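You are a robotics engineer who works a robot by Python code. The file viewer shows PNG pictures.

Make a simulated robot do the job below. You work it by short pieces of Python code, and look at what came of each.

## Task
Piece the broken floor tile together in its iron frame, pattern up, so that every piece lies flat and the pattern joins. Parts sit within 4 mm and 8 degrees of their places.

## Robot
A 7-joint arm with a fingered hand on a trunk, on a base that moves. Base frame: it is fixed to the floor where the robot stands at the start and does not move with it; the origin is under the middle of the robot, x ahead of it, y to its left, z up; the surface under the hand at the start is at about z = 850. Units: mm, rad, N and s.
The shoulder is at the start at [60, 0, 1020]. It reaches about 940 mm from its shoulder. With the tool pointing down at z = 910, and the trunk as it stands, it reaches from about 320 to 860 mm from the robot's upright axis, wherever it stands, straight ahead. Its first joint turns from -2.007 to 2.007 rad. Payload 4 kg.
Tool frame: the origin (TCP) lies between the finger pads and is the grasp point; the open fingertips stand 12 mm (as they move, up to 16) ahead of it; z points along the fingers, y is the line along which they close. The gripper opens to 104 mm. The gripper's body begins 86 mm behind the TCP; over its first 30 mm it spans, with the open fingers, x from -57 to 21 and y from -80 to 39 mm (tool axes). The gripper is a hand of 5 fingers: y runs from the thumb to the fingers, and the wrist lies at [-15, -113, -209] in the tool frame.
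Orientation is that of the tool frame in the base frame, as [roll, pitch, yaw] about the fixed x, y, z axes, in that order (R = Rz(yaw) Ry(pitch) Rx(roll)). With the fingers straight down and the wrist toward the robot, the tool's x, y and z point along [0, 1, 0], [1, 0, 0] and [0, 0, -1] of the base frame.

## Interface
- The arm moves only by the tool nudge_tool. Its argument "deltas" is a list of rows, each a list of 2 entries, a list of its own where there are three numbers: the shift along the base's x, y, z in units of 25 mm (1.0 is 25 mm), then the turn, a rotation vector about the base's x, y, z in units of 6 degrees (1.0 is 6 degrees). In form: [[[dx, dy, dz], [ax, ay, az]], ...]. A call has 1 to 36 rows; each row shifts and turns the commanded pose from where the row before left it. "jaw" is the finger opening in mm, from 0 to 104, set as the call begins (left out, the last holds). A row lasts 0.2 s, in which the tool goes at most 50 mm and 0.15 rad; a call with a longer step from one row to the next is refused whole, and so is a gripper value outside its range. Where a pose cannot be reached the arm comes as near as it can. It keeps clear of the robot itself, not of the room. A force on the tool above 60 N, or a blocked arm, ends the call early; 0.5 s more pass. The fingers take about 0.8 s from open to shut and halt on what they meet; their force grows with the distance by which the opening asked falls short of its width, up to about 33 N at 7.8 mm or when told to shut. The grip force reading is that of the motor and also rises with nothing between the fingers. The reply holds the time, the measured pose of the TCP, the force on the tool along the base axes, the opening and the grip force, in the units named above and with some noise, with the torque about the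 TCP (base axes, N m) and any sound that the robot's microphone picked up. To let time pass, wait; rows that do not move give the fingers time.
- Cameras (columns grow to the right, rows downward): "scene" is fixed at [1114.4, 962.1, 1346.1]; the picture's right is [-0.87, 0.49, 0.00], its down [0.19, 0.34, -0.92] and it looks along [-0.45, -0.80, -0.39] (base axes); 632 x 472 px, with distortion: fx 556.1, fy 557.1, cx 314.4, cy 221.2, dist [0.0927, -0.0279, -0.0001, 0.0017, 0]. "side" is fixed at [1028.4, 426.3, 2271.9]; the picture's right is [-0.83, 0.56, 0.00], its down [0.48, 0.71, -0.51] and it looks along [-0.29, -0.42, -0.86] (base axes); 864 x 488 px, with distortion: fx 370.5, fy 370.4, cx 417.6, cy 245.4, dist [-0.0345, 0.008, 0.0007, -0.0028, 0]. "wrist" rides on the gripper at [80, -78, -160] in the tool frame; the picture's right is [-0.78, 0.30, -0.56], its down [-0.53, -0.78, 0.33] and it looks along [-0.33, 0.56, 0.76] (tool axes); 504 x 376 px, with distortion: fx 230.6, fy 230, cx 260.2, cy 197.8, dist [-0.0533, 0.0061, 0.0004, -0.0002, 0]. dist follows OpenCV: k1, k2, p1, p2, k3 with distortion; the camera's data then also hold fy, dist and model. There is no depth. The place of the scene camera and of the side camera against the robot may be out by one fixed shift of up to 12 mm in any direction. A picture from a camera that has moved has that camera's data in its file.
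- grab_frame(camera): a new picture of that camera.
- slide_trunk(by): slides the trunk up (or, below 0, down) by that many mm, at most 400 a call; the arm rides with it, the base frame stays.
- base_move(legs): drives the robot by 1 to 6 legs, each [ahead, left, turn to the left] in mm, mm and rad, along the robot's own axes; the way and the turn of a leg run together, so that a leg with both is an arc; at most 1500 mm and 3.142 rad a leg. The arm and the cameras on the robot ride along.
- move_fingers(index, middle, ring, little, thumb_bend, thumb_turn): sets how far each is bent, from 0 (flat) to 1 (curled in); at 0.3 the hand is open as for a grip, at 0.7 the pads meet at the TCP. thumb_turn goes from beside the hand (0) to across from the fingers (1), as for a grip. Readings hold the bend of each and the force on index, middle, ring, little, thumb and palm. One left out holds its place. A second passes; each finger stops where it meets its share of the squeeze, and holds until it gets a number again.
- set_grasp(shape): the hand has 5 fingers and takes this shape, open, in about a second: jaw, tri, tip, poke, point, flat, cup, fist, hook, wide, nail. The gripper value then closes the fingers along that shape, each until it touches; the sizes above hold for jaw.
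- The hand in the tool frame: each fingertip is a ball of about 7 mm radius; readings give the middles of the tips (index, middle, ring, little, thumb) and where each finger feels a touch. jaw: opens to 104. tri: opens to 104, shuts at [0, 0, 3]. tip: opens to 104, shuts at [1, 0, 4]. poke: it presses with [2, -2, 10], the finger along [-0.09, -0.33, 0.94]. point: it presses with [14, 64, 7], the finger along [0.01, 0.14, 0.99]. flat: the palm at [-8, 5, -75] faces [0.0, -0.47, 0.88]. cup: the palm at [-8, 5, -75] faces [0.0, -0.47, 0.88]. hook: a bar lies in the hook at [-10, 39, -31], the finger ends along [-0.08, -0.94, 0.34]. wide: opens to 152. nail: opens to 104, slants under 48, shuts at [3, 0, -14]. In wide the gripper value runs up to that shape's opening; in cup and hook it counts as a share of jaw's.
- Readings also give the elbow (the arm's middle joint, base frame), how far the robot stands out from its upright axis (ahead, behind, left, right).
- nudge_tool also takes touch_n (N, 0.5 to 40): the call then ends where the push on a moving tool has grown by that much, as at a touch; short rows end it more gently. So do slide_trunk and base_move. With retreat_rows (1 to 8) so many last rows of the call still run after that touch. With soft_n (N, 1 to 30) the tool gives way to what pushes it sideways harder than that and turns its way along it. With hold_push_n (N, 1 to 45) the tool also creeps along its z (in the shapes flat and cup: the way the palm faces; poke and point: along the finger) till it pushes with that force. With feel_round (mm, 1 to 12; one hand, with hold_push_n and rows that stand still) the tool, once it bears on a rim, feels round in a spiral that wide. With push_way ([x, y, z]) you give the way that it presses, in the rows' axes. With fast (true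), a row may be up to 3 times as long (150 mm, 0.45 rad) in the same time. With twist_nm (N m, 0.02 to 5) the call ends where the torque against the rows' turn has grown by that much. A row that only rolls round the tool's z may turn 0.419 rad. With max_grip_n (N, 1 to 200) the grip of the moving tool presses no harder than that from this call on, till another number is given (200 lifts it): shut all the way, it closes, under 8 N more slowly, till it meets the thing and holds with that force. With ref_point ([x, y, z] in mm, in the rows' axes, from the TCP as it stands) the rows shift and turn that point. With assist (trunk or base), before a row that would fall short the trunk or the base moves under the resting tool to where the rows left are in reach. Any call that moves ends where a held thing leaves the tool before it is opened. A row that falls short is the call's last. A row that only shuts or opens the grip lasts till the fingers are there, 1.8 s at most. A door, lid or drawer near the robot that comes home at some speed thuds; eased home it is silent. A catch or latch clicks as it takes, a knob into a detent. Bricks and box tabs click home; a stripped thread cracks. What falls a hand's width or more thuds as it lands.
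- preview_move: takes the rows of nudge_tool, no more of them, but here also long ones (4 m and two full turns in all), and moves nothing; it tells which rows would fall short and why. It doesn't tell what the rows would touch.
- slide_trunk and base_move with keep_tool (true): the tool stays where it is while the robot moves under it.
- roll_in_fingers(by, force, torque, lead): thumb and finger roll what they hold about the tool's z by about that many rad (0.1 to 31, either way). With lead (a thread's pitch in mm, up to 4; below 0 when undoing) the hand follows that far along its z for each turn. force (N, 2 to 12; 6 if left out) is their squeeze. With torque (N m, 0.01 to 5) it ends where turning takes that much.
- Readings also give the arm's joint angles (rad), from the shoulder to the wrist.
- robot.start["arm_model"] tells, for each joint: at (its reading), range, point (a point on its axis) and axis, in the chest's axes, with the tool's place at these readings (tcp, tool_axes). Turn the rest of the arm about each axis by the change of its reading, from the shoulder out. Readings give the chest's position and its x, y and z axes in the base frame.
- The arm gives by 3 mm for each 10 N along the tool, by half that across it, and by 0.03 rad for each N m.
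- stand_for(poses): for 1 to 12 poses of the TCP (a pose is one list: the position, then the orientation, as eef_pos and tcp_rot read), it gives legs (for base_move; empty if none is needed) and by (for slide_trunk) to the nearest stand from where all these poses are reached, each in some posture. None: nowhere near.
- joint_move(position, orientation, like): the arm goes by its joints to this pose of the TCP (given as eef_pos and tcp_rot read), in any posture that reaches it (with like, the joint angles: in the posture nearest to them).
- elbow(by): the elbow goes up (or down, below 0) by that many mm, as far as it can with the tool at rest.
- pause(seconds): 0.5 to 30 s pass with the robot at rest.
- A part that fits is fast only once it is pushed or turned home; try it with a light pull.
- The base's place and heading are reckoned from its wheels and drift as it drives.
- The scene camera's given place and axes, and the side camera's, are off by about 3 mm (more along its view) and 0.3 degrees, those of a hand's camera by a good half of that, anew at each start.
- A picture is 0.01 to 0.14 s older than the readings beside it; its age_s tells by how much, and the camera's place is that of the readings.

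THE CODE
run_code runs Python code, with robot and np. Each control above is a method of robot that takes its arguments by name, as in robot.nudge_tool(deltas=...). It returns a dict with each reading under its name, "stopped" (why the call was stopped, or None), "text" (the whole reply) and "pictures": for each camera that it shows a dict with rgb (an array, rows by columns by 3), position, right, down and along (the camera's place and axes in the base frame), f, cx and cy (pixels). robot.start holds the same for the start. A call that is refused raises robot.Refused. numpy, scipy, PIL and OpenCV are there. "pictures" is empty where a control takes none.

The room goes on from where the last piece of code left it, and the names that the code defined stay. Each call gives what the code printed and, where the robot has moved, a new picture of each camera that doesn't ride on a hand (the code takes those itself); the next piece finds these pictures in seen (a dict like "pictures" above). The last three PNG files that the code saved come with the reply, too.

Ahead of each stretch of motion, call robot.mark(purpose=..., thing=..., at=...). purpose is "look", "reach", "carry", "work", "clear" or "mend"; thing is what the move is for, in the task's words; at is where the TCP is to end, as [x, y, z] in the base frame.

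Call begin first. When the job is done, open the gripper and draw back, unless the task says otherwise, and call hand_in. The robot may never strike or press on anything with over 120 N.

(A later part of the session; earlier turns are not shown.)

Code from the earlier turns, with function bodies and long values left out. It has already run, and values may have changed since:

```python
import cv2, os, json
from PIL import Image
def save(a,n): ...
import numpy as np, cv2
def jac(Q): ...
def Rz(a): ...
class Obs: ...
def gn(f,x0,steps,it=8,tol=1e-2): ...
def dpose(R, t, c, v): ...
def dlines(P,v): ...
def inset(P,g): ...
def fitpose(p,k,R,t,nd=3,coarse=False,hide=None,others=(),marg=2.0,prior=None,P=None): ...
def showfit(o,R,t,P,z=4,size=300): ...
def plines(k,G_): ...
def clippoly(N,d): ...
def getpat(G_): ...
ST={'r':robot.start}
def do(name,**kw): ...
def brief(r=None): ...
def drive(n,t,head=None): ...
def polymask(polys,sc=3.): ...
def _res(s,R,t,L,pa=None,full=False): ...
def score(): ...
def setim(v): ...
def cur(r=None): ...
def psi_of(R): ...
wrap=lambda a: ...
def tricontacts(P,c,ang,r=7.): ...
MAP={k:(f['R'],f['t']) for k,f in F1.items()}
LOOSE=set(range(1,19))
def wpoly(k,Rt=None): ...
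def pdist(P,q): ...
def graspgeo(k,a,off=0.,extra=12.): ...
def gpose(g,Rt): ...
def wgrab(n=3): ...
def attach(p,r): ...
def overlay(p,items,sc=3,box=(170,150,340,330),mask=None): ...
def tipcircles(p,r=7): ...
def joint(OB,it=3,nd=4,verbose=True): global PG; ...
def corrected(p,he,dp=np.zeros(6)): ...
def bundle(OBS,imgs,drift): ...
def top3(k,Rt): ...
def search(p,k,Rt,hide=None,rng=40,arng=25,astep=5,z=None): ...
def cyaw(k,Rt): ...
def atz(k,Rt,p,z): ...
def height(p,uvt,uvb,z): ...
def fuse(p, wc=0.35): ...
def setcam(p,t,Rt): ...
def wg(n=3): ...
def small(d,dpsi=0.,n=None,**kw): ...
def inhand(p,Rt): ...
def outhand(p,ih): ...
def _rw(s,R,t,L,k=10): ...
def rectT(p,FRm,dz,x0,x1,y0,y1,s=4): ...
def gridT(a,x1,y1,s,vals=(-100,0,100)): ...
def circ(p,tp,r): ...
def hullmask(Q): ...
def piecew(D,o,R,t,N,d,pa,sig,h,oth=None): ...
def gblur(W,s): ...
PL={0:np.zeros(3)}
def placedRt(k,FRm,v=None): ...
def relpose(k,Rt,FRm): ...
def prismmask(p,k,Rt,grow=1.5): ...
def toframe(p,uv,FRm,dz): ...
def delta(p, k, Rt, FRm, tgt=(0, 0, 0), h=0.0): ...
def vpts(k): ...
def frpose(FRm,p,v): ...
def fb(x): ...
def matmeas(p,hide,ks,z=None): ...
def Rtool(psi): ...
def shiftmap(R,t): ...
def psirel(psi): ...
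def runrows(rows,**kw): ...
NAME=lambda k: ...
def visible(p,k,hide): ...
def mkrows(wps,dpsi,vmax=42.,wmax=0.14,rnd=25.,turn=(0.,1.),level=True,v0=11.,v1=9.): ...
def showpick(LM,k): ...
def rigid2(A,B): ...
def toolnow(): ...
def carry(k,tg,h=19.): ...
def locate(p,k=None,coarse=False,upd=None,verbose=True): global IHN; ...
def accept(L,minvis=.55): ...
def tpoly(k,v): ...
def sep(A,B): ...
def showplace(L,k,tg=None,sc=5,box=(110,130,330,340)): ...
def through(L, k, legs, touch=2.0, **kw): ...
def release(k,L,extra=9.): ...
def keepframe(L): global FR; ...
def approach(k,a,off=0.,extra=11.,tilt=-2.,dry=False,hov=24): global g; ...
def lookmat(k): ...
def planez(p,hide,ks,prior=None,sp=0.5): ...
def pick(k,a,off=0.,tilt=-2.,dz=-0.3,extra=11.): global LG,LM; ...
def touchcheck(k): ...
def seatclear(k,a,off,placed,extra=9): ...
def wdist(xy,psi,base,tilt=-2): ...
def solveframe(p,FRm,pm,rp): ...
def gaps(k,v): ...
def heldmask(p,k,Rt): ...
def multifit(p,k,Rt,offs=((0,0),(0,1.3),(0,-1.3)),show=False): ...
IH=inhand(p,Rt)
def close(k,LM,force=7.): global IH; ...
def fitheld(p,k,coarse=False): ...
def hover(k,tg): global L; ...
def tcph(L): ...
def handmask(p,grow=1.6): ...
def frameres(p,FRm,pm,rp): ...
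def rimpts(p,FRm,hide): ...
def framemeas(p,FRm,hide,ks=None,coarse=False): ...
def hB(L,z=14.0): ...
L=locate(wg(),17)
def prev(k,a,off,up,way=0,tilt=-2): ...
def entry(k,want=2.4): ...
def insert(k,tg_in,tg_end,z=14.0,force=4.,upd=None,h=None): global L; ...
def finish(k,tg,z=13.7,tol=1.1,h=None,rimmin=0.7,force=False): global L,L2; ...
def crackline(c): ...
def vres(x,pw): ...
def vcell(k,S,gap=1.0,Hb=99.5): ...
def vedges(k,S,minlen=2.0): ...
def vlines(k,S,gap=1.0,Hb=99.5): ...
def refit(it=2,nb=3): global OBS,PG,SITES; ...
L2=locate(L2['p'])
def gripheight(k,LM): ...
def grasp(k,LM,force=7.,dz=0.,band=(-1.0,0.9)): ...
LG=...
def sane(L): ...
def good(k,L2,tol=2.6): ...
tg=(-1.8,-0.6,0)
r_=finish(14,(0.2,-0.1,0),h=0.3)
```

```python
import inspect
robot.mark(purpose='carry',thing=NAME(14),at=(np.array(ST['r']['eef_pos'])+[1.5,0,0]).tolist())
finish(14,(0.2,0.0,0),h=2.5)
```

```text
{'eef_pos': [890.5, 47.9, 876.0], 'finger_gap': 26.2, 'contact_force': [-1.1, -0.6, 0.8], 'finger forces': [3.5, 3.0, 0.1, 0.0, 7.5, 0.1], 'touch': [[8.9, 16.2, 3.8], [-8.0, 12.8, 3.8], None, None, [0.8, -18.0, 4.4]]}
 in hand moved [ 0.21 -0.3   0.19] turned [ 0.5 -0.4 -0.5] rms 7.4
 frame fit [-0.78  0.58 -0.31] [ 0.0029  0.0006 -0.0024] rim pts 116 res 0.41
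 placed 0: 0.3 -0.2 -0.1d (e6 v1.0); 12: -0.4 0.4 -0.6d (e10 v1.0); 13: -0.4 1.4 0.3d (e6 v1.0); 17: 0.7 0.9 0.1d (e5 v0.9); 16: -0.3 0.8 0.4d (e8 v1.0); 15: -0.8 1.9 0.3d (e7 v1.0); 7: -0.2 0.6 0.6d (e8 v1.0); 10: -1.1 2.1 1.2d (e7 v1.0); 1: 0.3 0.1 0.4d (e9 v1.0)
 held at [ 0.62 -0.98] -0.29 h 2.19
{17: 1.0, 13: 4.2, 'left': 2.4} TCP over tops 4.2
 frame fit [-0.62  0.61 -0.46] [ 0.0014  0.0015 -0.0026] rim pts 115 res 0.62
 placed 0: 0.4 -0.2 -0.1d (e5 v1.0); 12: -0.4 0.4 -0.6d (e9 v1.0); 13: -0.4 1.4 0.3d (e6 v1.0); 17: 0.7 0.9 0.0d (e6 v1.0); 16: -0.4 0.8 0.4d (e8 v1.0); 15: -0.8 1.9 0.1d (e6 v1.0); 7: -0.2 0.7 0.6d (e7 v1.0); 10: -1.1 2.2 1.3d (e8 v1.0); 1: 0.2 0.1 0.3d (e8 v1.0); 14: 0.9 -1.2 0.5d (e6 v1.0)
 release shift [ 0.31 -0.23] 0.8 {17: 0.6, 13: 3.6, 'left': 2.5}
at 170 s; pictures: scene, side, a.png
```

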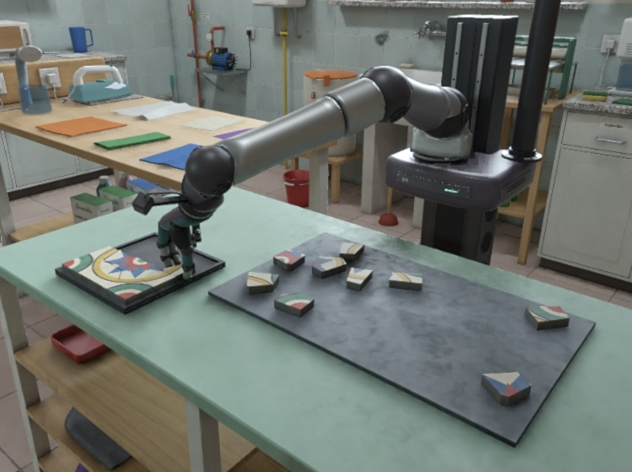

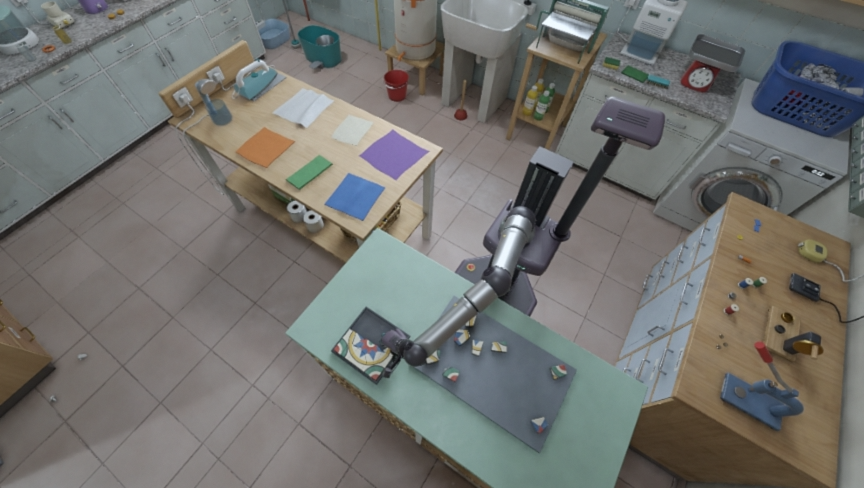

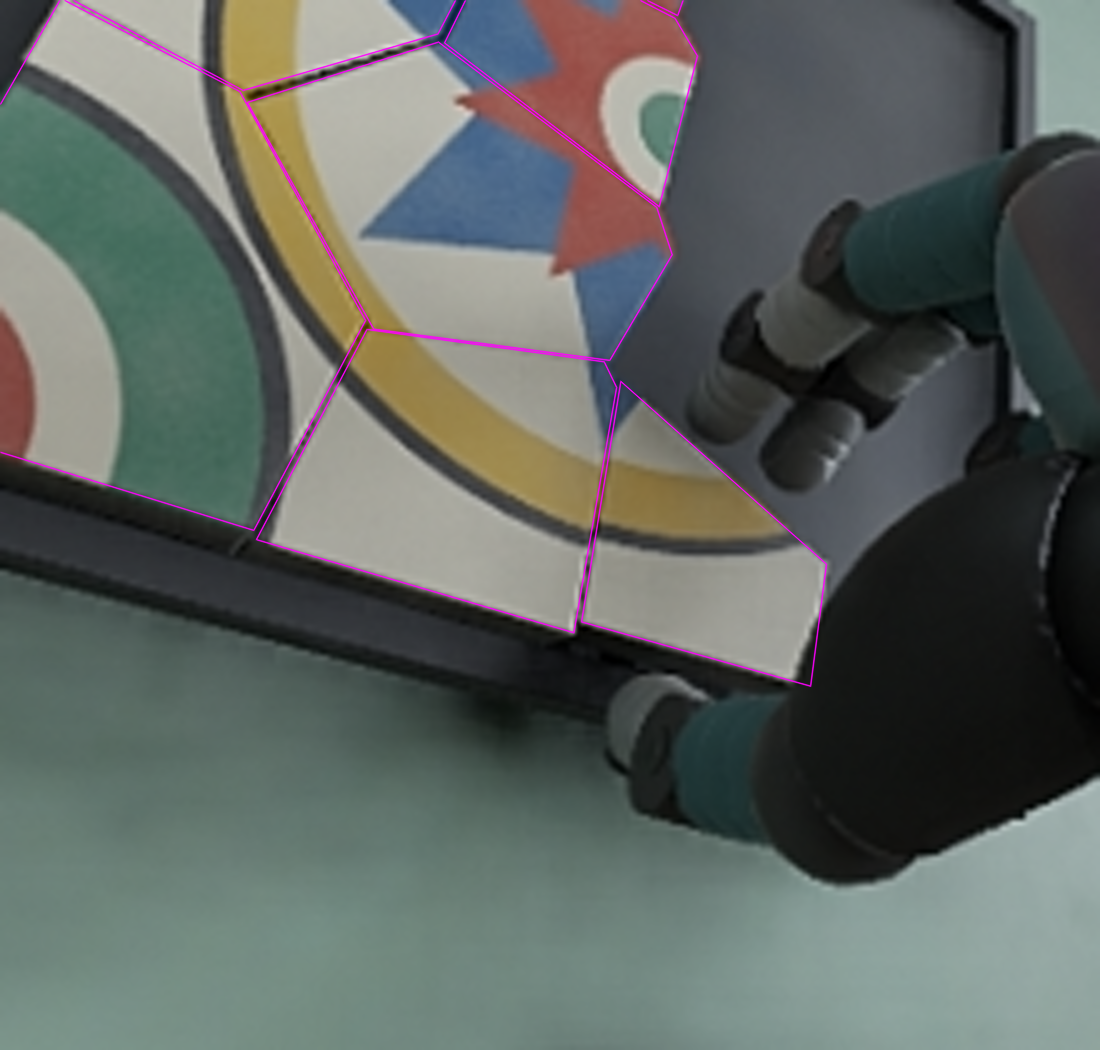

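```python
for k in sorted(LOOSE): print(k,np.round(cyaw(k,MAP[k]),1))
def gtable(k,angs,offs=(0,),placed=None):
    placed=list(PL) if placed is None else placed
    for a in angs:
        for off in offs:
            try:
                g_=graspgeo(k,a,off,11); pg,psi=gpose(g_,MAP[k])
                print(k,a,off,'w',round(g_['w'],1),'clear',round(g_['clear'],1),'ct',[tuple(np.round(c,1).tolist()) if np.ndim(c) else c for c in [np.hstack(c) for c in g_['ct']]],'seat',seatclear(k,a,off,placed),'yaw',round(np.degrees(psirel(psi))))
            except Exception as e: print(k,a,off,'err',e)
gtable(4,[250,258,266,274,282,70,86,100,330,345,0,15,30])
```

```text
(k, a, off=0.0, extra=11.0, tilt=-2.0, dry=False, hov=24)
2 [571.7 121.2 872.6  52.2]
3 [695.   97.  872.6  17.5]
4 [642.9 156.3 872.6  29.2]
5 [ 621.4  222.2  872.6 -146. ]
6 [547.4 270.3 872.6 -40.7]
8 [427.1 465.9 872.6 -26.3]
9 [778.3 151.3 872.6  49.5]
11 [758.7 244.  872.6 -62.7]
18 [609.2 557.1 872.6  -3.8]
4 250 0 w 49.0 clear 4.4 ct [(31.0, 31.4, 2.0, 12.9), (38.2, -23.9, 2.0, 0.0), (28.4, 2.4, 5.0, 24.4)] seat [np.float64(24.7), np.float64(43.0), np.float64(-17.0)] yaw -103
4 258 0 w 48.6 clear 3.4 ct [(30.0, 23.4, 2.0, 17.7), (37.4, 12.6, 2.0, 0.0), (28.9, 10.4, 5.0, 20.4)] seat [np.float64(20.2), np.float64(39.0), np.float64(-16.9)] yaw -95
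4 266 0 w 48.2 clear 1.2 ct [(29.7, 15.4, 2.0, 22.1), (34.5, 15.4, 2.0, 4.0), (30.0, 18.4, 5.0, 16.1)] seat [np.float64(16.1), np.float64(34.0), np.float64(-16.8)] yaw -87
4 274 0 w 49.1 clear -1.0 ct [(30.1, 7.4, 2.0, 18.1), (32.3, 7.4, 2.0, 8.7), (31.9, 26.4, 5.0, 11.4)] seat [np.float64(12.2), np.float64(29.6), np.float64(-16.6)] yaw -79
4 282 0 w 51.6 clear -0.9 ct [(31.0, -0.6, 2.0, 13.8), (30.8, -0.6, 2.0, 13.1), (34.7, 34.4, 5.0, 6.1)] seat [np.float64(8.3), np.float64(25.5), np.float64(-14.0)] yaw -71
4 70 0 w 50.3 clear 4.3 ct [(28.8, -2.4, 5.0, 16.3), (28.0, -2.4, 5.0, 17.4), (36.0, -31.4, 2.0, 3.4)] seat [np.float64(-21.0), np.float64(-16.8), np.float64(34.1)] yaw 77
4 86 0 w 47.8 clear -1.6 ct [(32.7, -18.4, 5.0, 7.6), (26.9, -18.4, 5.0, 25.2), (31.9, -15.4, 2.0, 13.7)] seat [np.float64(-16.4), np.float64(-20.6), np.float64(24.3)] yaw 93
4 100 0 w 50.2 clear -5.9 ct [(38.7, -16.4, 0.0, 0.0), (27.9, -32.4, 5.0, 18.6), (30.9, -1.4, 2.0, 21.5)] seat [np.float64(-7.6), np.float64(-19.8), np.float64(17.2)] yaw 107
4 330 0 w 62.3 clear 11.2 ct [(37.3, 12.9, 3.0, 10.2), (36.5, -48.6, 2.0, 1.2), (39.4, 11.3, 0.0, 4.4)] seat [np.float64(-20.8), np.float64(-8.1), np.float64(14.0)] yaw -23
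4 345 0 w 64.4 clear 1.9 ct [(38.6, -2.1, 3.0, 6.4), (38.0, -2.1, 3.0, 2.6), (40.1, -26.6, 0.0, 0.0)] seat [np.float64(-19.6), np.float64(-16.0), np.float64(23.1)] yaw -8
4 0 0 w 60.2 clear -1.5 ct [(41.4, 17.3, 3.0, 0.0), (37.3, -17.1, 3.0, 12.6), (34.9, -21.3, 1.0, 9.9)] seat [np.float64(-8.2), np.float64(-20.6), np.float64(28.5)] yaw 7
4 15 0 w 56.3 clear 4.6 ct [(35.6, 52.6, 5.0, 2.1), (39.5, -32.1, 3.0, 2.9), (32.8, -6.3, 1.0, 19.0)] seat [np.float64(-14.9), np.float64(-12.7), np.float64(34.4)] yaw 22
4 30 0 w 53.6 clear 14.6 ct [(29.3, 37.6, 5.0, 14.1), (39.8, 11.1, 4.0, 1.5), (33.0, 8.7, 1.0, 14.4)] seat [np.float64(-14.1), np.float64(-13.0), np.float64(40.2)] yaw 37
at 170 s; pictures: none, as the robot has not moved
```

```python
def clearby(k,a,off=0,extra=11):
    g_=graspgeo(k,a,off,extra); d=np.array([np.cos(g_['a']),np.sin(g_['a'])]); x=np.array([-d[1],d[0]]); R,t=MAP[k]; out=[]
    for xo,sg in ((8.5,1),(-9,1),(-.4,-1)):
        q=(R@np.r_[g_['c']+x*xo+sg*d*(g_['op']/2+7),0]+t)[:2]
        out.append(sorted([(round(float(pdist(wpoly(j),q)-7),1),j) for j in LOOSE if j!=k])[0])
    return out
for a in (258,264,270):
    for off in (-4,0,4): print(a,off,clearby(4,a,off),[tuple(np.round(c,1).tolist()) for c in graspgeo(4,a,off,11)['ct']])
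for a in (326,330,334,338):
    for off in (2,4,6,8): print(a,off,clearby(4,a,off),[tuple(np.round(c,1).tolist()) for c in graspgeo(4,a,off,11)['ct']])
gtable(3,[0,4,8,272,278,284],(0,))
for a in (4,278): print(a,clearby(3,a))
gtable(2,[354,0,6,260,270],(-2,))
for a in (0,): print(a,clearby(2,a,-2))
from PIL import Image,ImageDraw
im=Image.new('RGB',(900,900),'white'); dr=ImageDraw.Draw(im)
T=lambda q:((300-q[1])*3+20,(830-q[0])*3)
for j in LOOSE:
    P=wpoly(j); dr.polygon([T(q) for q in P],outline='black'); dr.text(T(P.mean(0)),str(j),fill='red')
im.save('b.png')
```

```text
258 -4 [(5.4, 3), (16.5, 3), (1.6, 5)] [(31.7, 23.4, 2.0, 13.3), (37.1, -20.7, 2.0, 0.0), (29.7, 10.4, 5.0, 16.3)]
258 0 [(4.3, 3), (13.0, 3), (3.4, 5)] [(30.0, 23.4, 2.0, 17.7), (37.4, 12.6, 2.0, 0.0), (28.9, 10.4, 5.0, 20.4)]
258 4 [(5.1, 3), (11.1, 3), (6.0, 5)] [(28.3, 23.4, 2.0, 22.1), (35.8, 23.4, 2.0, 3.0), (28.2, 10.4, 5.0, 24.4)]
264 -4 [(6.0, 3), (12.7, 3), (-0.9, 5)] [(31.0, 17.4, 2.0, 16.8), (36.3, 5.4, 2.0, 0.0), (30.9, 16.4, 5.0, 13.0)]
264 0 [(6.7, 3), (10.9, 3), (1.7, 5)] [(29.7, 17.4, 2.0, 21.0), (35.2, 17.4, 2.0, 2.7), (29.7, 16.4, 5.0, 17.2)]
264 4 [(7.6, 3), (10.0, 3), (4.5, 5)] [(28.5, 17.4, 2.0, 19.2), (33.9, 17.4, 2.0, 6.9), (28.5, 16.4, 5.0, 21.4)]
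270 -4 [(8.4, 3), (10.7, 3), (-2.6, 5)] [(30.6, 11.4, 2.0, 20.2), (34.1, 11.4, 2.0, 2.3), (32.5, 22.4, 5.0, 9.5)]
270 0 [(9.3, 3), (9.9, 3), (0.1, 5)] [(29.8, 11.4, 2.0, 20.2), (33.3, 11.4, 2.0, 6.4), (30.9, 22.4, 5.0, 13.9)]
270 4 [(10.1, 3), (10.0, 3), (3.0, 5)] [(29.0, 11.4, 2.0, 16.1), (32.5, 11.4, 2.0, 10.5), (29.2, 22.4, 5.0, 18.2)]
326 2 [(33.3, 3), (18.7, 3), (16.1, 2)] [(36.8, 16.9, 3.0, 9.6), (36.5, -44.6, 2.0, 2.0), (38.6, 7.3, 0.0, 9.2)]
326 4 [(34.2, 3), (19.5, 3), (17.5, 2)] [(36.2, 16.9, 3.0, 11.6), (38.4, -38.1, 2.0, 0.0), (38.4, 7.3, 0.0, 11.2)]
326 6 [(35.4, 3), (20.6, 3), (19.0, 2)] [(35.6, 16.9, 3.0, 12.8), (39.5, -19.4, 2.0, 0.0), (38.1, 7.3, 0.0, 11.1)]
326 8 [(37.1, 3), (22.0, 3), (20.6, 2)] [(35.0, 16.9, 3.0, 10.7), (39.9, -2.6, 2.0, 0.0), (37.9, 7.3, 0.0, 9.1)]
330 2 [(35.5, 3), (20.2, 3), (12.9, 2)] [(36.9, 12.9, 3.0, 12.2), (38.5, -35.1, 2.0, 0.0), (39.0, 11.3, 0.0, 6.5)]
330 4 [(36.9, 3), (21.4, 3), (14.4, 2)] [(36.4, 12.9, 3.0, 12.3), (39.5, -16.8, 2.0, 0.0), (38.6, 11.3, 0.0, 8.5)]
330 6 [(38.6, 3), (23.0, 3), (16.1, 2)] [(35.9, 12.9, 3.0, 10.2), (39.8, -0.2, 2.0, 0.0), (38.2, 11.3, 0.0, 10.5)]
330 8 [(40.6, 3), (24.9, 3), (17.9, 2)] [(35.5, 12.9, 3.0, 8.2), (39.5, 12.9, 3.0, 0.4), (37.8, 11.3, 0.0, 11.8)]
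334 2 [(38.3, 3), (22.3, 3), (9.8, 2)] [(37.1, 8.9, 3.0, 11.7), (39.3, -14.5, 2.0, 0.0), (39.5, 15.3, 0.0, 3.6)]
334 4 [(40.1, 3), (24.0, 3), (11.5, 2)] [(36.8, 8.9, 3.0, 9.7), (39.5, 2.0, 2.0, 0.0), (39.0, 15.3, 0.0, 5.7)]
334 6 [(42.1, 3), (25.9, 3), (13.4, 2)] [(36.5, 8.9, 3.0, 7.6), (39.2, 8.9, 3.0, 1.2), (38.4, 15.3, 0.0, 7.8)]
334 8 [(44.1, 3), (27.9, 3), (15.4, 2)] [(36.2, 8.9, 3.0, 5.6), (38.9, 8.9, 3.0, 3.2), (37.9, 15.3, 0.0, 9.9)]
338 2 [(41.6, 3), (25.1, 3), (6.9, 2)] [(37.5, 4.9, 3.0, 9.1), (39.0, 4.1, 2.0, 0.0), (40.3, 19.3, 0.0, 0.7)]
338 4 [(43.5, 3), (27.0, 3), (8.9, 2)] [(37.3, 4.9, 3.0, 7.1), (38.8, 4.9, 3.0, 1.9), (39.6, 19.3, 0.0, 2.8)]
338 6 [(45.5, 3), (28.9, 3), (10.9, 2)] [(37.2, 4.9, 3.0, 5.1), (38.7, 4.9, 3.0, 3.9), (38.9, 19.3, 0.0, 5.0)]
338 8 [(47.5, 3), (30.8, 3), (12.8, 2)] [(37.0, 4.9, 3.0, 3.0), (38.5, 4.9, 3.0, 5.9), (38.2, 19.3, 0.0, 7.1)]
3 0 0 w 46.9 clear 32.6 ct [(30.2, -2.3, 4.0, 9.3), (29.5, -2.3, 4.0, 12.2), (31.1, -11.7, 2.0, 13.0)] seat [np.float64(-13.7), np.float64(-21.0), np.float64(45.9)] yaw -4
3 4 0 w 46.7 clear 31.2 ct [(31.0, -6.3, 4.0, 7.1), (29.0, -6.3, 4.0, 14.3), (30.7, -7.7, 2.0, 15.2)] seat [np.float64(-11.4), np.float64(-21.0), np.float64(45.4)] yaw 0
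3 8 0 w 46.8 clear 29.8 ct [(31.9, -10.3, 4.0, 4.9), (28.7, -10.3, 4.0, 16.3), (30.5, -3.7, 2.0, 17.3)] seat [np.float64(-10.9), np.float64(-20.9), np.float64(44.9)] yaw 4
3 272 0 w 45.9 clear 14.6 ct [(29.8, 5.0, 3.0, 13.5), (31.4, 5.0, 3.0, 9.9), (29.3, -9.4, 0.0, 19.1)] seat [np.float64(8.0), np.float64(25.1), np.float64(13.9)] yaw -92
3 278 0 w 45.5 clear 14.4 ct [(30.6, -1.0, 3.0, 10.3), (30.3, -1.0, 3.0, 13.2), (29.0, -3.4, 0.0, 22.2)] seat [np.float64(5.2), np.float64(22.2), np.float64(16.7)] yaw -86
3 284 0 w 45.7 clear 12.7 ct [(31.7, -7.0, 3.0, 7.0), (29.6, -7.0, 3.0, 16.3), (29.1, 2.6, 0.0, 19.3)] seat [np.float64(2.4), np.float64(19.3), np.float64(19.4)] yaw -80
4 [(31.2, 9), (39.4, 9), (38.0, 4)]
278 [(74.3, 9), (80.6, 4), (14.4, 4)]
2 354 -2 w 48.6 clear 0.4 ct [(32.0, 9.3, 1.0, 6.2), (34.8, 9.3, 1.0, 3.9), (29.2, -7.6, 4.0, 19.8)] seat [np.float64(-17.8), np.float64(-11.0), np.float64(45.8)] yaw 24
2 0 -2 w 47.9 clear 0.7 ct [(32.3, 3.3, 1.0, 2.8), (33.3, 3.3, 1.0, 7.5), (29.2, -1.6, 4.0, 16.7)] seat [np.float64(-13.8), np.float64(-14.9), np.float64(46.2)] yaw 30
2 6 -2 w 48.0 clear 1.6 ct [(32.9, 2.6, 1.0, 0.0), (32.1, -2.7, 1.0, 10.9), (29.5, 4.4, 4.0, 13.6)] seat [np.float64(-9.7), np.float64(-19.2), np.float64(46.8)] yaw 36
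2 260 -2 w 38.2 clear 38.2 ct [(25.2, 10.0, 0.0, 23.7), (28.3, 10.0, 0.0, 5.9), (25.5, 8.8, 3.0, 24.1)] seat [np.float64(18.9), np.float64(36.4), np.float64(17.2)] yaw -70
2 270 -2 w 38.9 clear 32.4 ct [(25.9, 0.0, 0.0, 20.2), (25.9, 0.0, 0.0, 10.7), (27.0, 18.8, 3.0, 19.4)] seat [np.float64(14.8), np.float64(32.1), np.float64(21.8)] yaw -60
0 [(12.7, 4), (0.7, 4), (75.1, 4)]
at 170 s; pictures: b.png
```

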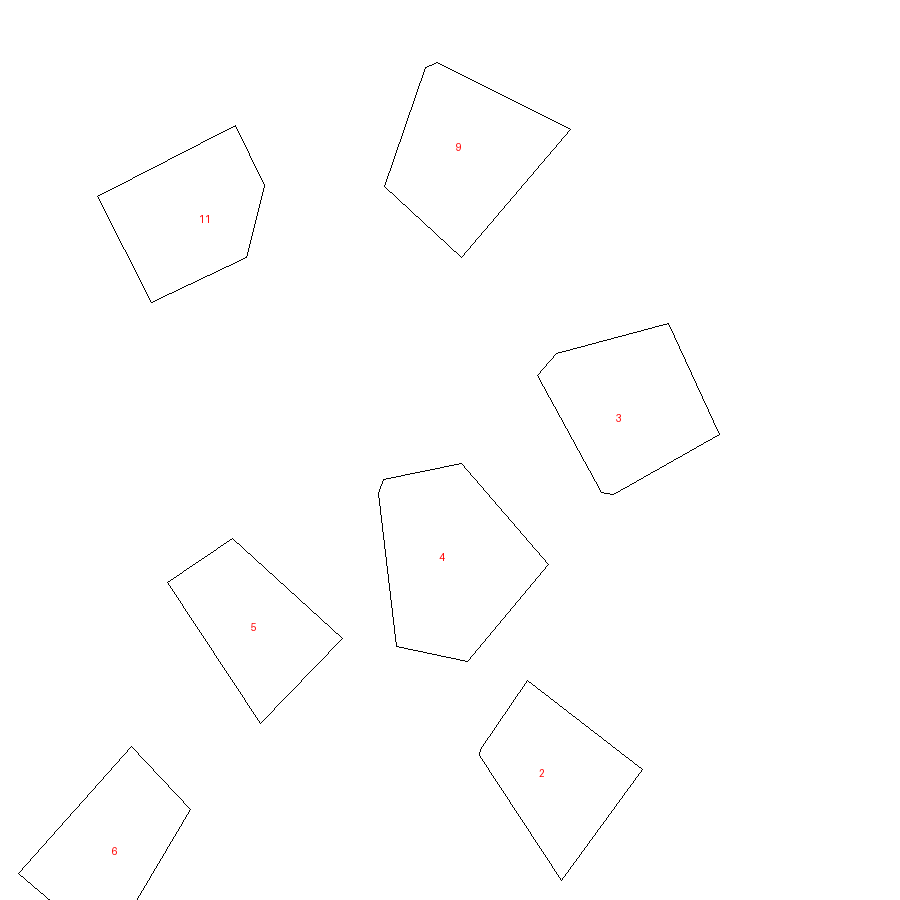

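```python
pick(4,334,8,tilt=-2,dz=0.85); print(LG and LG['ok'])
```

```text
piece 4 w 61.4 open 75.1 clear 15.4 turn 83 yaw -19
found 4 match 0.95 rms 4.5 moved [ 1.4  0.9  0.  -0.5]
 others [(2, [1.1, 1.1]), (5, [0.2, 1.4]), (6, [2.1, 1.0]), (11, [1.5, 1.1])] 
 plane 872.43 [[872.6, 0.5], [872.7, 0.6], [873.4, 0.6], [871.0, 0.5], [871.6, 0.5], [872.6, 1.1]]
 clear now 8.5
descend [  3.3  -0.3 -22.8] -0.6
 height error 2.67
 height error -0.71
{'finger_gap': 60.0, 'finger forces': [0.6, 0.1, 0.1, 0.0, 0.5, 0.1], 'mean force': [0.12, -0.13, -0.11]}
 at grip moved [-2.1 -1.1 -0.1  0.4] rms 9.6 plane 872.52 4 TCP over top 2.24 touch [(-0.4, -0.9), (0.5, -2.4)]
False
at 176 s; pictures: scene, side, a.png
```

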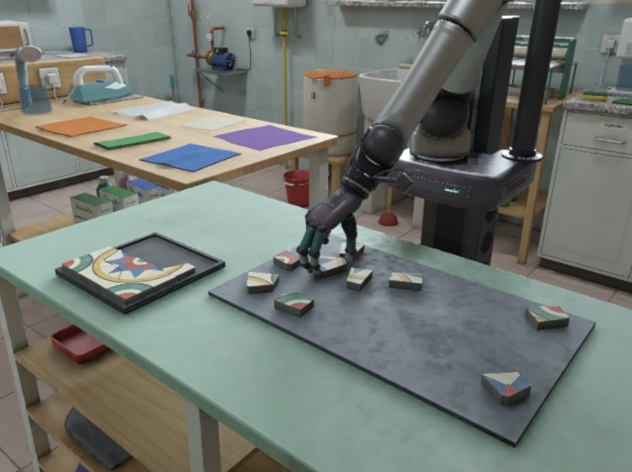

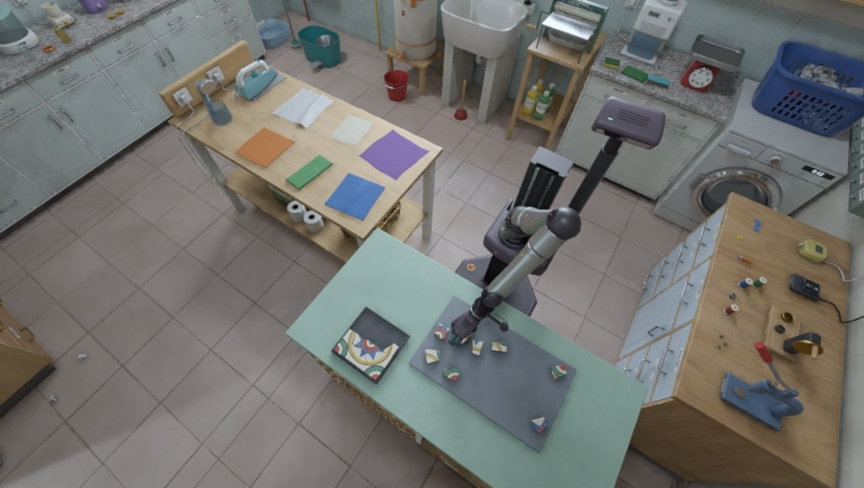

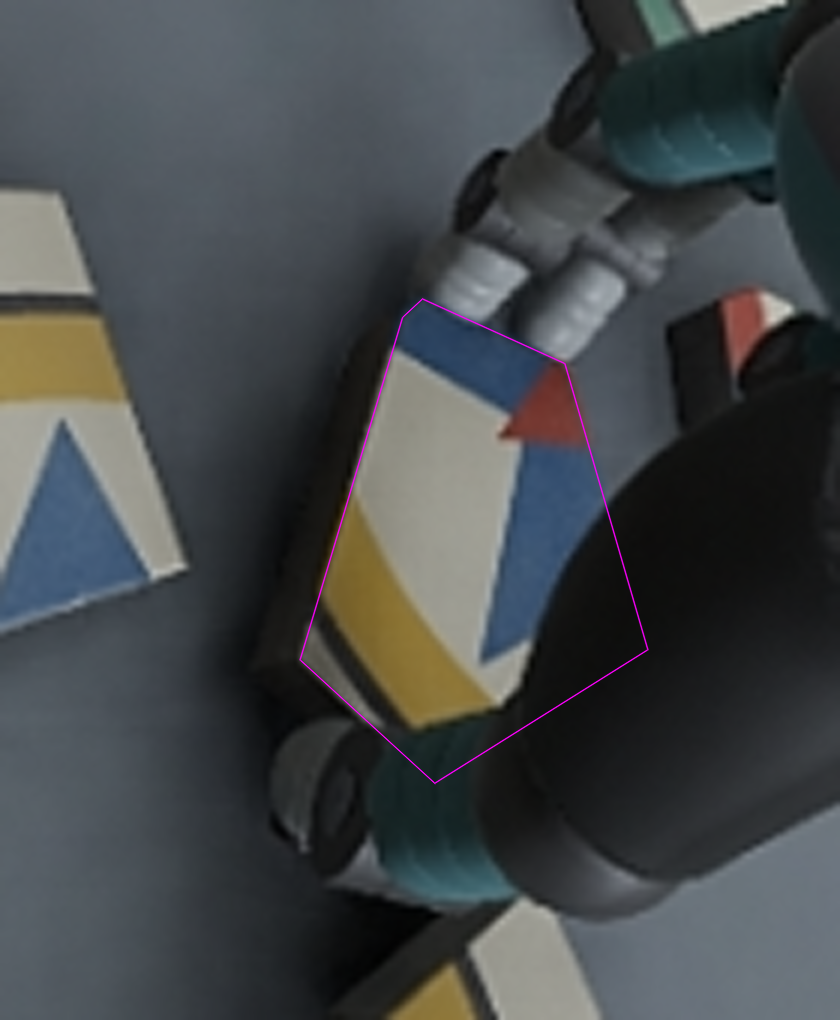

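```python
r=robot.grab_frame(camera='wrist'); print(r['text'][:1500])
print(ST['r']['text'][:1500])
```

```text
taken
time: 176.4
eef_pos: [644.5, 165.1, 874.8]
tcp_rot: [3.108, -0.002, 1.613]
contact_force: [-0.2, 0.0, -0.1]
mean force: [0.12, -0.13, -0.11]
torque: [-0.02, 0.02, 0.0]
finger_gap: 60.0
grasp_force: 6.4
shape: tri
bend: [0.5, 0.48, 0.95, 0.96, 0.45, 0.99]
finger forces: [0.6, 0.1, 0.1, 0.0, 0.5, 0.1]
fingertips: [[9.0, 32.2, 3.6], [-7.7, 36.7, 4.2], [-24.6, -7.1, -54.9], [-36.6, -7.6, -62.7], [-0.4, -39.9, 2.8]]
touch: [[8.7, 25.6, 4.0], -, -, -, [-2.1, -34.2, 3.5]]
joint angles: [-0.747, 0.627, -0.689, 2.089, -0.375, -0.051, 0.988]
elbow: [312.8, 149.5, 1359.1]
joints allow a turn about the tool's z of: [3.316, -6.283]
trunk travel left (down, up): [-655.0, 335.0]
robot x, y, heading: [170.9, -61.9, 0.366]
stands out: [590.0, 276.0, 276.0, 276.0]
chest position: [166.0, -57.6, 1075.7]
chest axes: [[0.9316, 0.3635, -0.0013], [-0.3635, 0.9316, -0.0011], [0.0008, 0.0015, 1.0]]
at 176 s; pictures: none, as the robot has not moved
```

```python
def regrip_check(k,LG0):
    global IH
    r=do('pause',seconds=0.5); print({x:r.get(x) for x in ('finger_gap','finger forces','mean force','touch')})
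    p=wg(); f=multifit(p,k,LG0['Rt']); Rt=(f['R'],f['t']); IH=inhand(p,Rt); tc=touchcheck(k); z=LG0['z']
    print('moved',np.round(cyaw(k,Rt)-cyaw(k,LG0['Rt']),1),'rms',round(f['rms'],1),'TCP over top',round(p['tcp'][2]-z,2),'touch',tc)
    save(overlay(p,[(top3(k,Rt),(255,0,255))],6,(180,160,320,330)),'a.png')
    return dict(p=p,Rt=Rt,z=z,ok=f['rms']<14 and min(r['finger forces'][i] for i in (0,1,4))>0.8 and max(abs(t[0]) for t in tc)<2.3)
LG=regrip_check(4,LG); print(LG['ok'])
```

```text
{'finger_gap': 56.0, 'finger forces': [3.1, 3.0, 0.0, 0.0, 6.0, 0.0], 'mean force': [0.07, -0.08, 0.43], 'touch': [[7.9, 26.4, 2.9], [-8.4, 28.9, 4.5], None, None, [-1.8, -34.3, 2.5]]}
moved [ 0.5 -0.5  0.   0. ] rms 11.0 TCP over top 2.03 touch [(-0.2, 0.0), (-0.4, -1.5), (1.3, -1.6)]
True
at 177 s; pictures: scene, side, a.png
```

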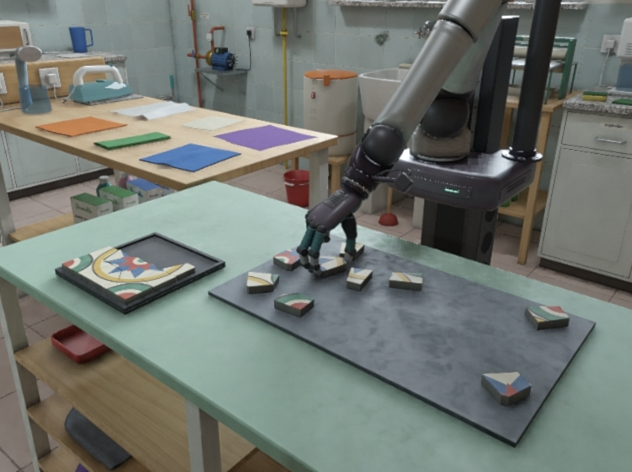

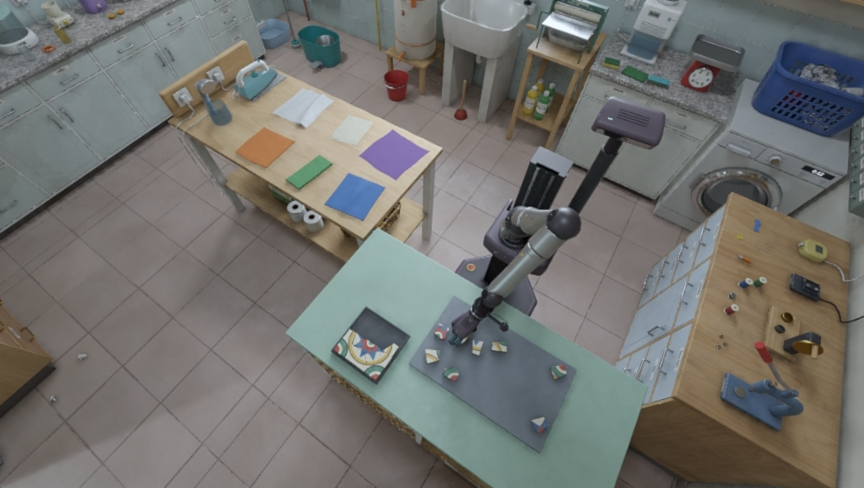

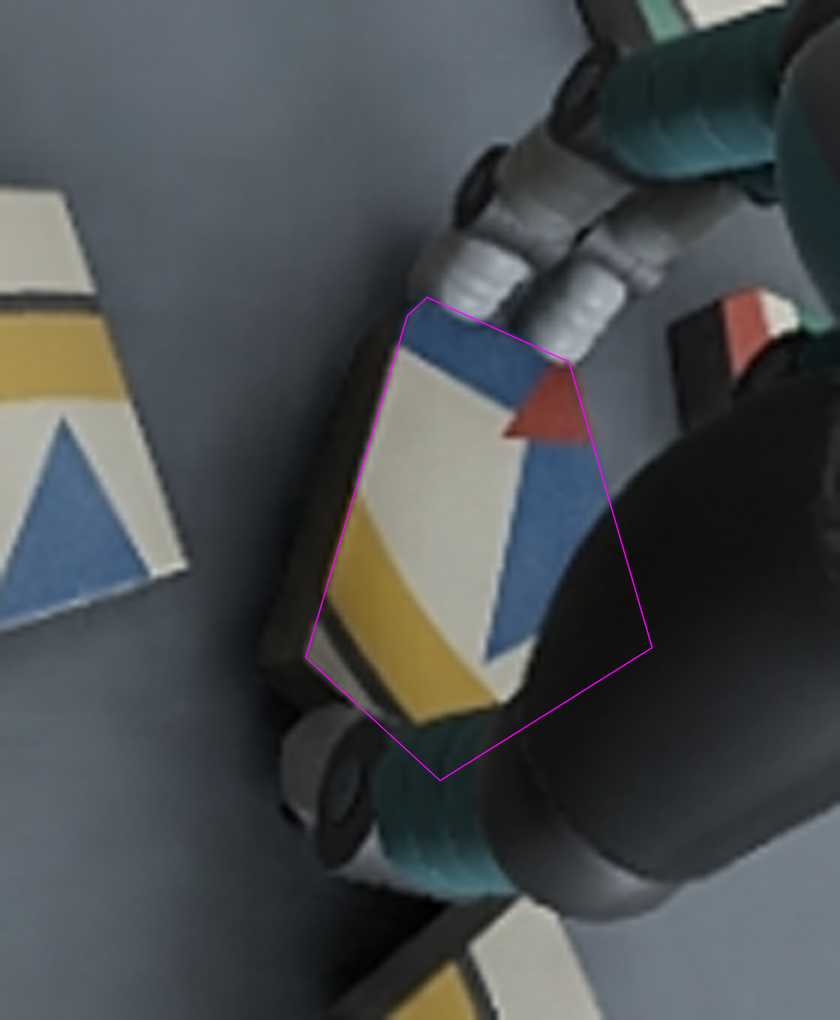

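```python
tg=entry(4); print(tg,gaps(4,(-0.6,-0.4,0)))
hover(4,tg)
if sane(L): insert(4,tg,(-1.0,-0.7,0),z=14.1)
```

```text
(np.float64(-2.75), np.float64(-1.5), 0.0) {17: 2.9, 13: 0.7, 14: 0.6}
carry turn -8 to yaw -27
{'eef_pos': [895.7, 12.6, 894.3], 'finger_gap': 56.7, 'finger forces': [3.2, 3.2, 0.0, 0.0, 6.2, 0.1], 'joint angles': [0.283, 0.866, -0.014, 1.318, -0.323, 0.305, 0.45]}
 in hand moved [ 0.23 -0.11  0.09] turned [-0.1  0.1  0.3] rms 11.1
 frame fit [ 1.31 -0.8  -0.05] [-0.003  -0.0012 -0.0007] rim pts 105 res 0.26
 placed 0: 0.4 -0.2 -0.0d (e7 v1.0); 14: 0.9 -1.3 0.5d (e8 v1.0); 17: 0.7 0.9 0.1d (e7 v1.0); 13: -0.2 1.4 0.0d (e5 v0.7); 12: -0.3 0.5 -0.4d (e8 v0.7)
 held at [-5.39 -3.03] -0.18 h 19.93
{13: 4.6, 14: 4.7} {17: 5.1, 13: 2.6, 14: 2.4} TCP over tops 22.0
{'eef_pos': [899.6, 18.4, 884.6], 'finger_gap': 57.5, 'contact_force': [-0.1, -1.2, 1.7], 'finger forces': [2.6, 2.6, 0.0, 0.0, 3.7, 0.1], 'touch': [[10.3, 27.8, 6.2], [-9.7, 30.4, 4.4], None, None, [-1.2, -33.8, 3.3]]}
 in hand moved [ 0.31 -0.27  0.18] turned [ 0.1 -0.2 -0.1] rms 12.1
 frame fit [ 1.58 -0.14  0.  ] [-0.0028 -0.0004 -0.0013] rim pts 100 res 0.2
 placed 0: 0.4 -0.3 0.1d (e6 v1.0); 17: 0.6 0.8 0.2d (e6 v1.0); 14: 0.8 -1.3 0.5d (e7 v0.9); 13: -0.1 1.4 -0.1d (e6 v0.5); 12: -0.2 0.6 -0.4d (e7 v0.6); 15: -0.6 1.7 0.0d (e8 v0.3)
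 held at [-0.35  0.38] 0.27 h 11.07
{17: 1.9, 13: 0.8, 14: -0.2} TCP over tops 13.3
at 181 s; pictures: scene, side, a.png
```

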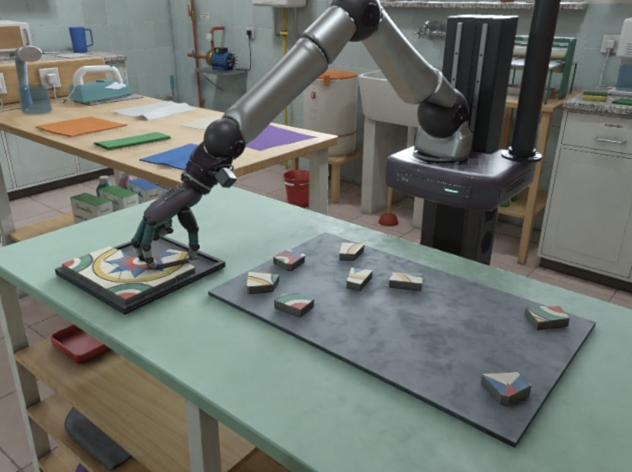

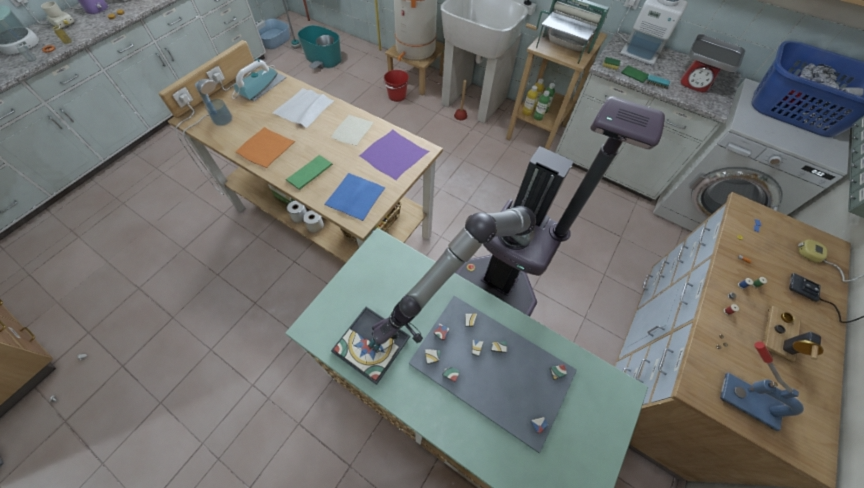

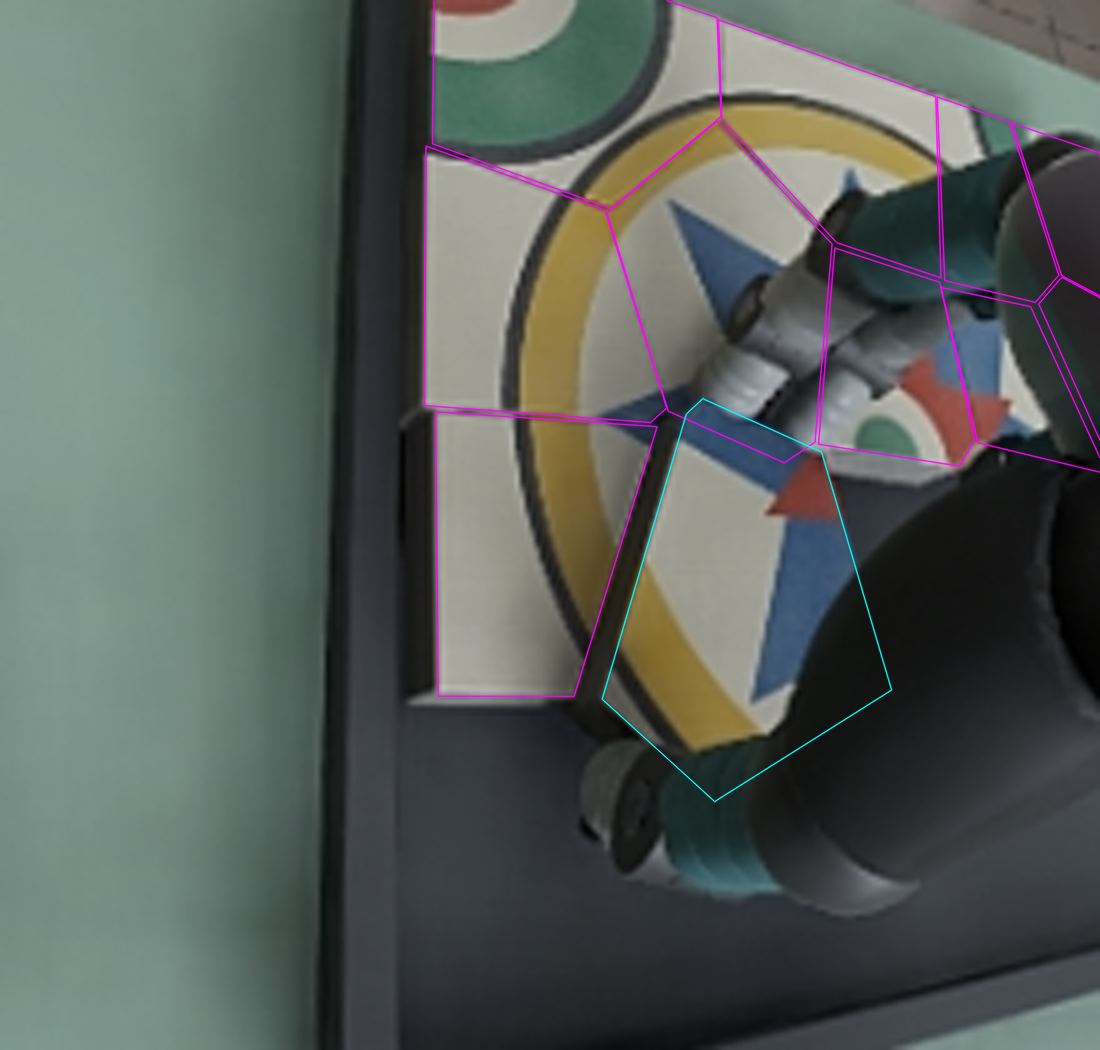

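```python
finish(4,None)
```

```text
{17: 1.9, 13: 0.8, 14: -0.2} TCP over tops 13.3
 frame fit [ 1.39 -0.    0.02] [-0.0046 -0.0016 -0.0005] rim pts 100 res 0.51
 placed 0: 0.4 -0.4 0.1d (e7 v1.0); 14: 1.0 -0.7 0.4d (e9 v1.0); 17: 0.6 0.7 0.0d (e7 v1.0); 13: -0.2 1.2 -0.0d (e8 v0.6); 12: -0.1 0.3 -0.4d (e8 v0.5); 15: -0.6 1.7 0.5d (e8 v0.5); 4: -0.7 0.5 -0.8d (e7 v0.8)
 release shift [-0.32  0.17] -1.1 {17: 2.2, 13: 1.0, 14: 0.0}
at 183 s; pictures: scene, side, a.png
```

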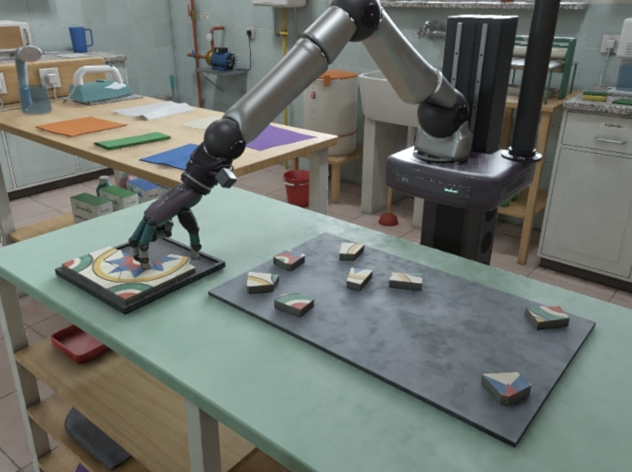

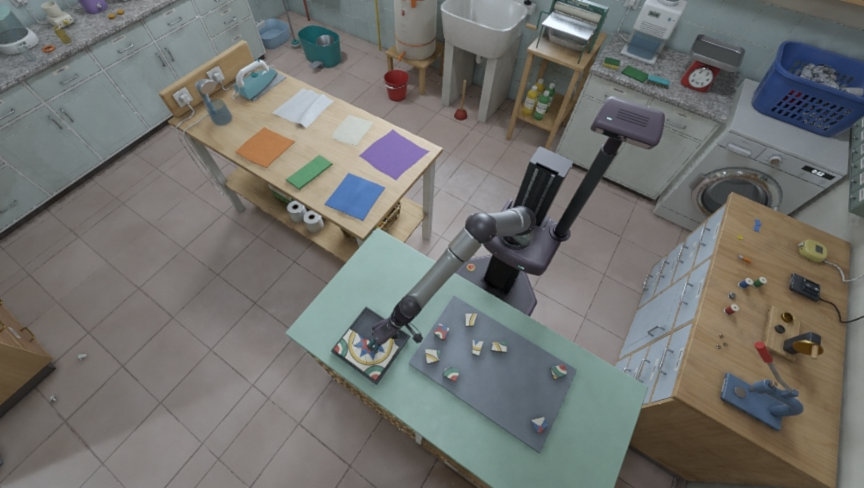

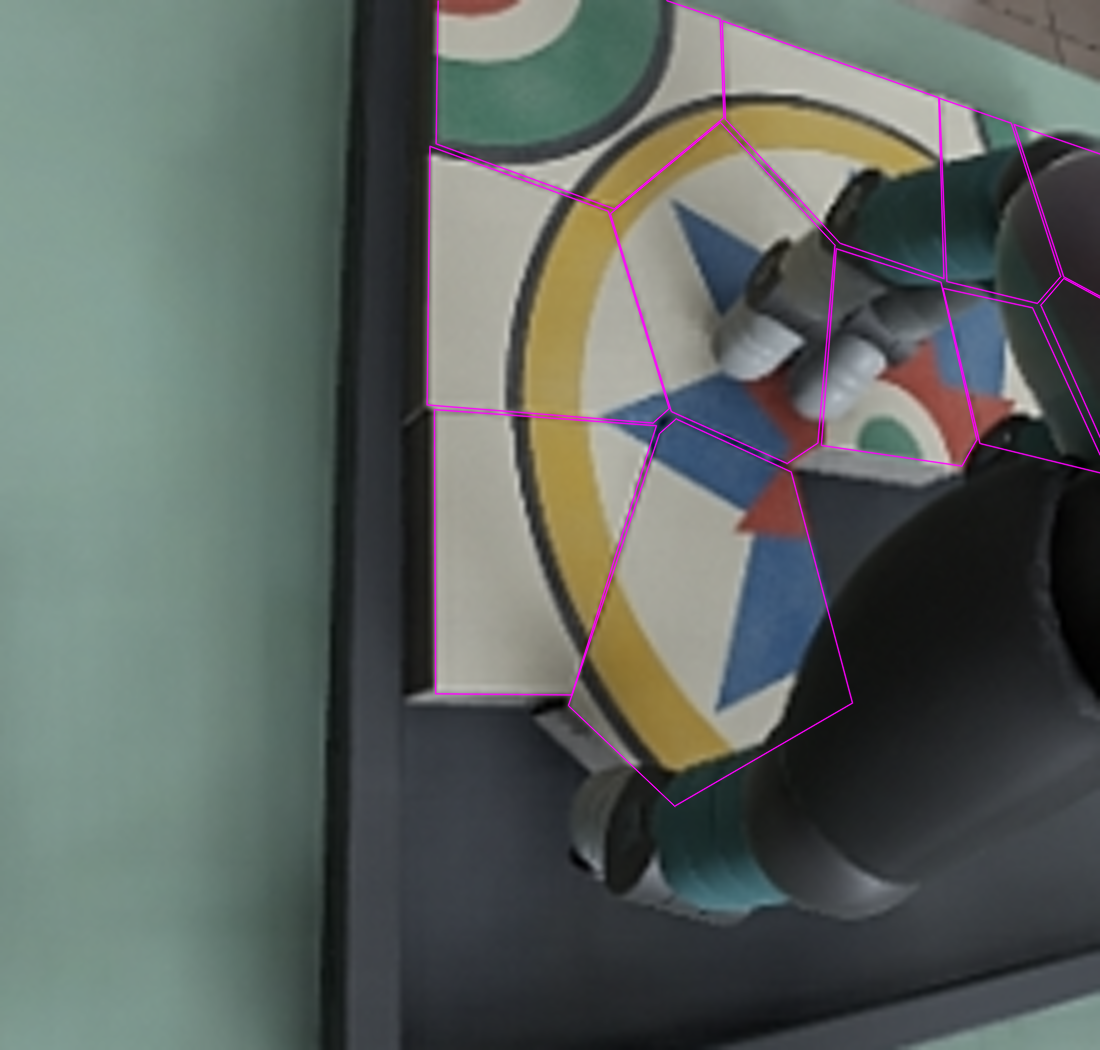

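```python
src=inspect.getsource(close).replace("    print({x:r.get(x) for x in ('finger_gap','finger forces','mean force')})","    if r['finger forces'][4]<3: r=do('pause',seconds=0.5)\n    print({x:r.get(x) for x in ('finger_gap','finger forces','mean force')})")
exec(src)
pick(3,4,0,tilt=-2,dz=0.9); print(LG and LG['ok'])
```

```text
piece 3 w 46.7 open 59.7 clear 31.2 turn 27 yaw 0
found 3 match 0.95 rms 5.3 moved [-0.3 -0.9  0.  -0.5]
 others [(2, [0.3, 0.5]), (5, [0.3, 0.4]), (9, [0.3, 0.0]), (11, [0.3, 0.2])] 
 plane 872.72 [[872.6, 0.5], [873.0, 0.7], [873.1, 0.5], [871.2, 0.5], [873.2, 1.4], [872.6, 0.9]]
 clear now 32.4
descend [ -0.4  -0.6 -23.3] -0.8
 height error -0.1
{'finger_gap': 42.2, 'finger forces': [3.4, 2.9, 0.0, 0.1, 6.4, 0.1], 'mean force': [0.23, 0.17, 0.2]}
 at grip moved [ 0.1 -0.6 -0.4  0.8] rms 11.1 plane 872.22 4 TCP over top 2.31 touch [(-0.2, 0.5), (0.3, -0.8), (0.1, -1.9)]
True
at 189 s; pictures: scene, side, a.png
```

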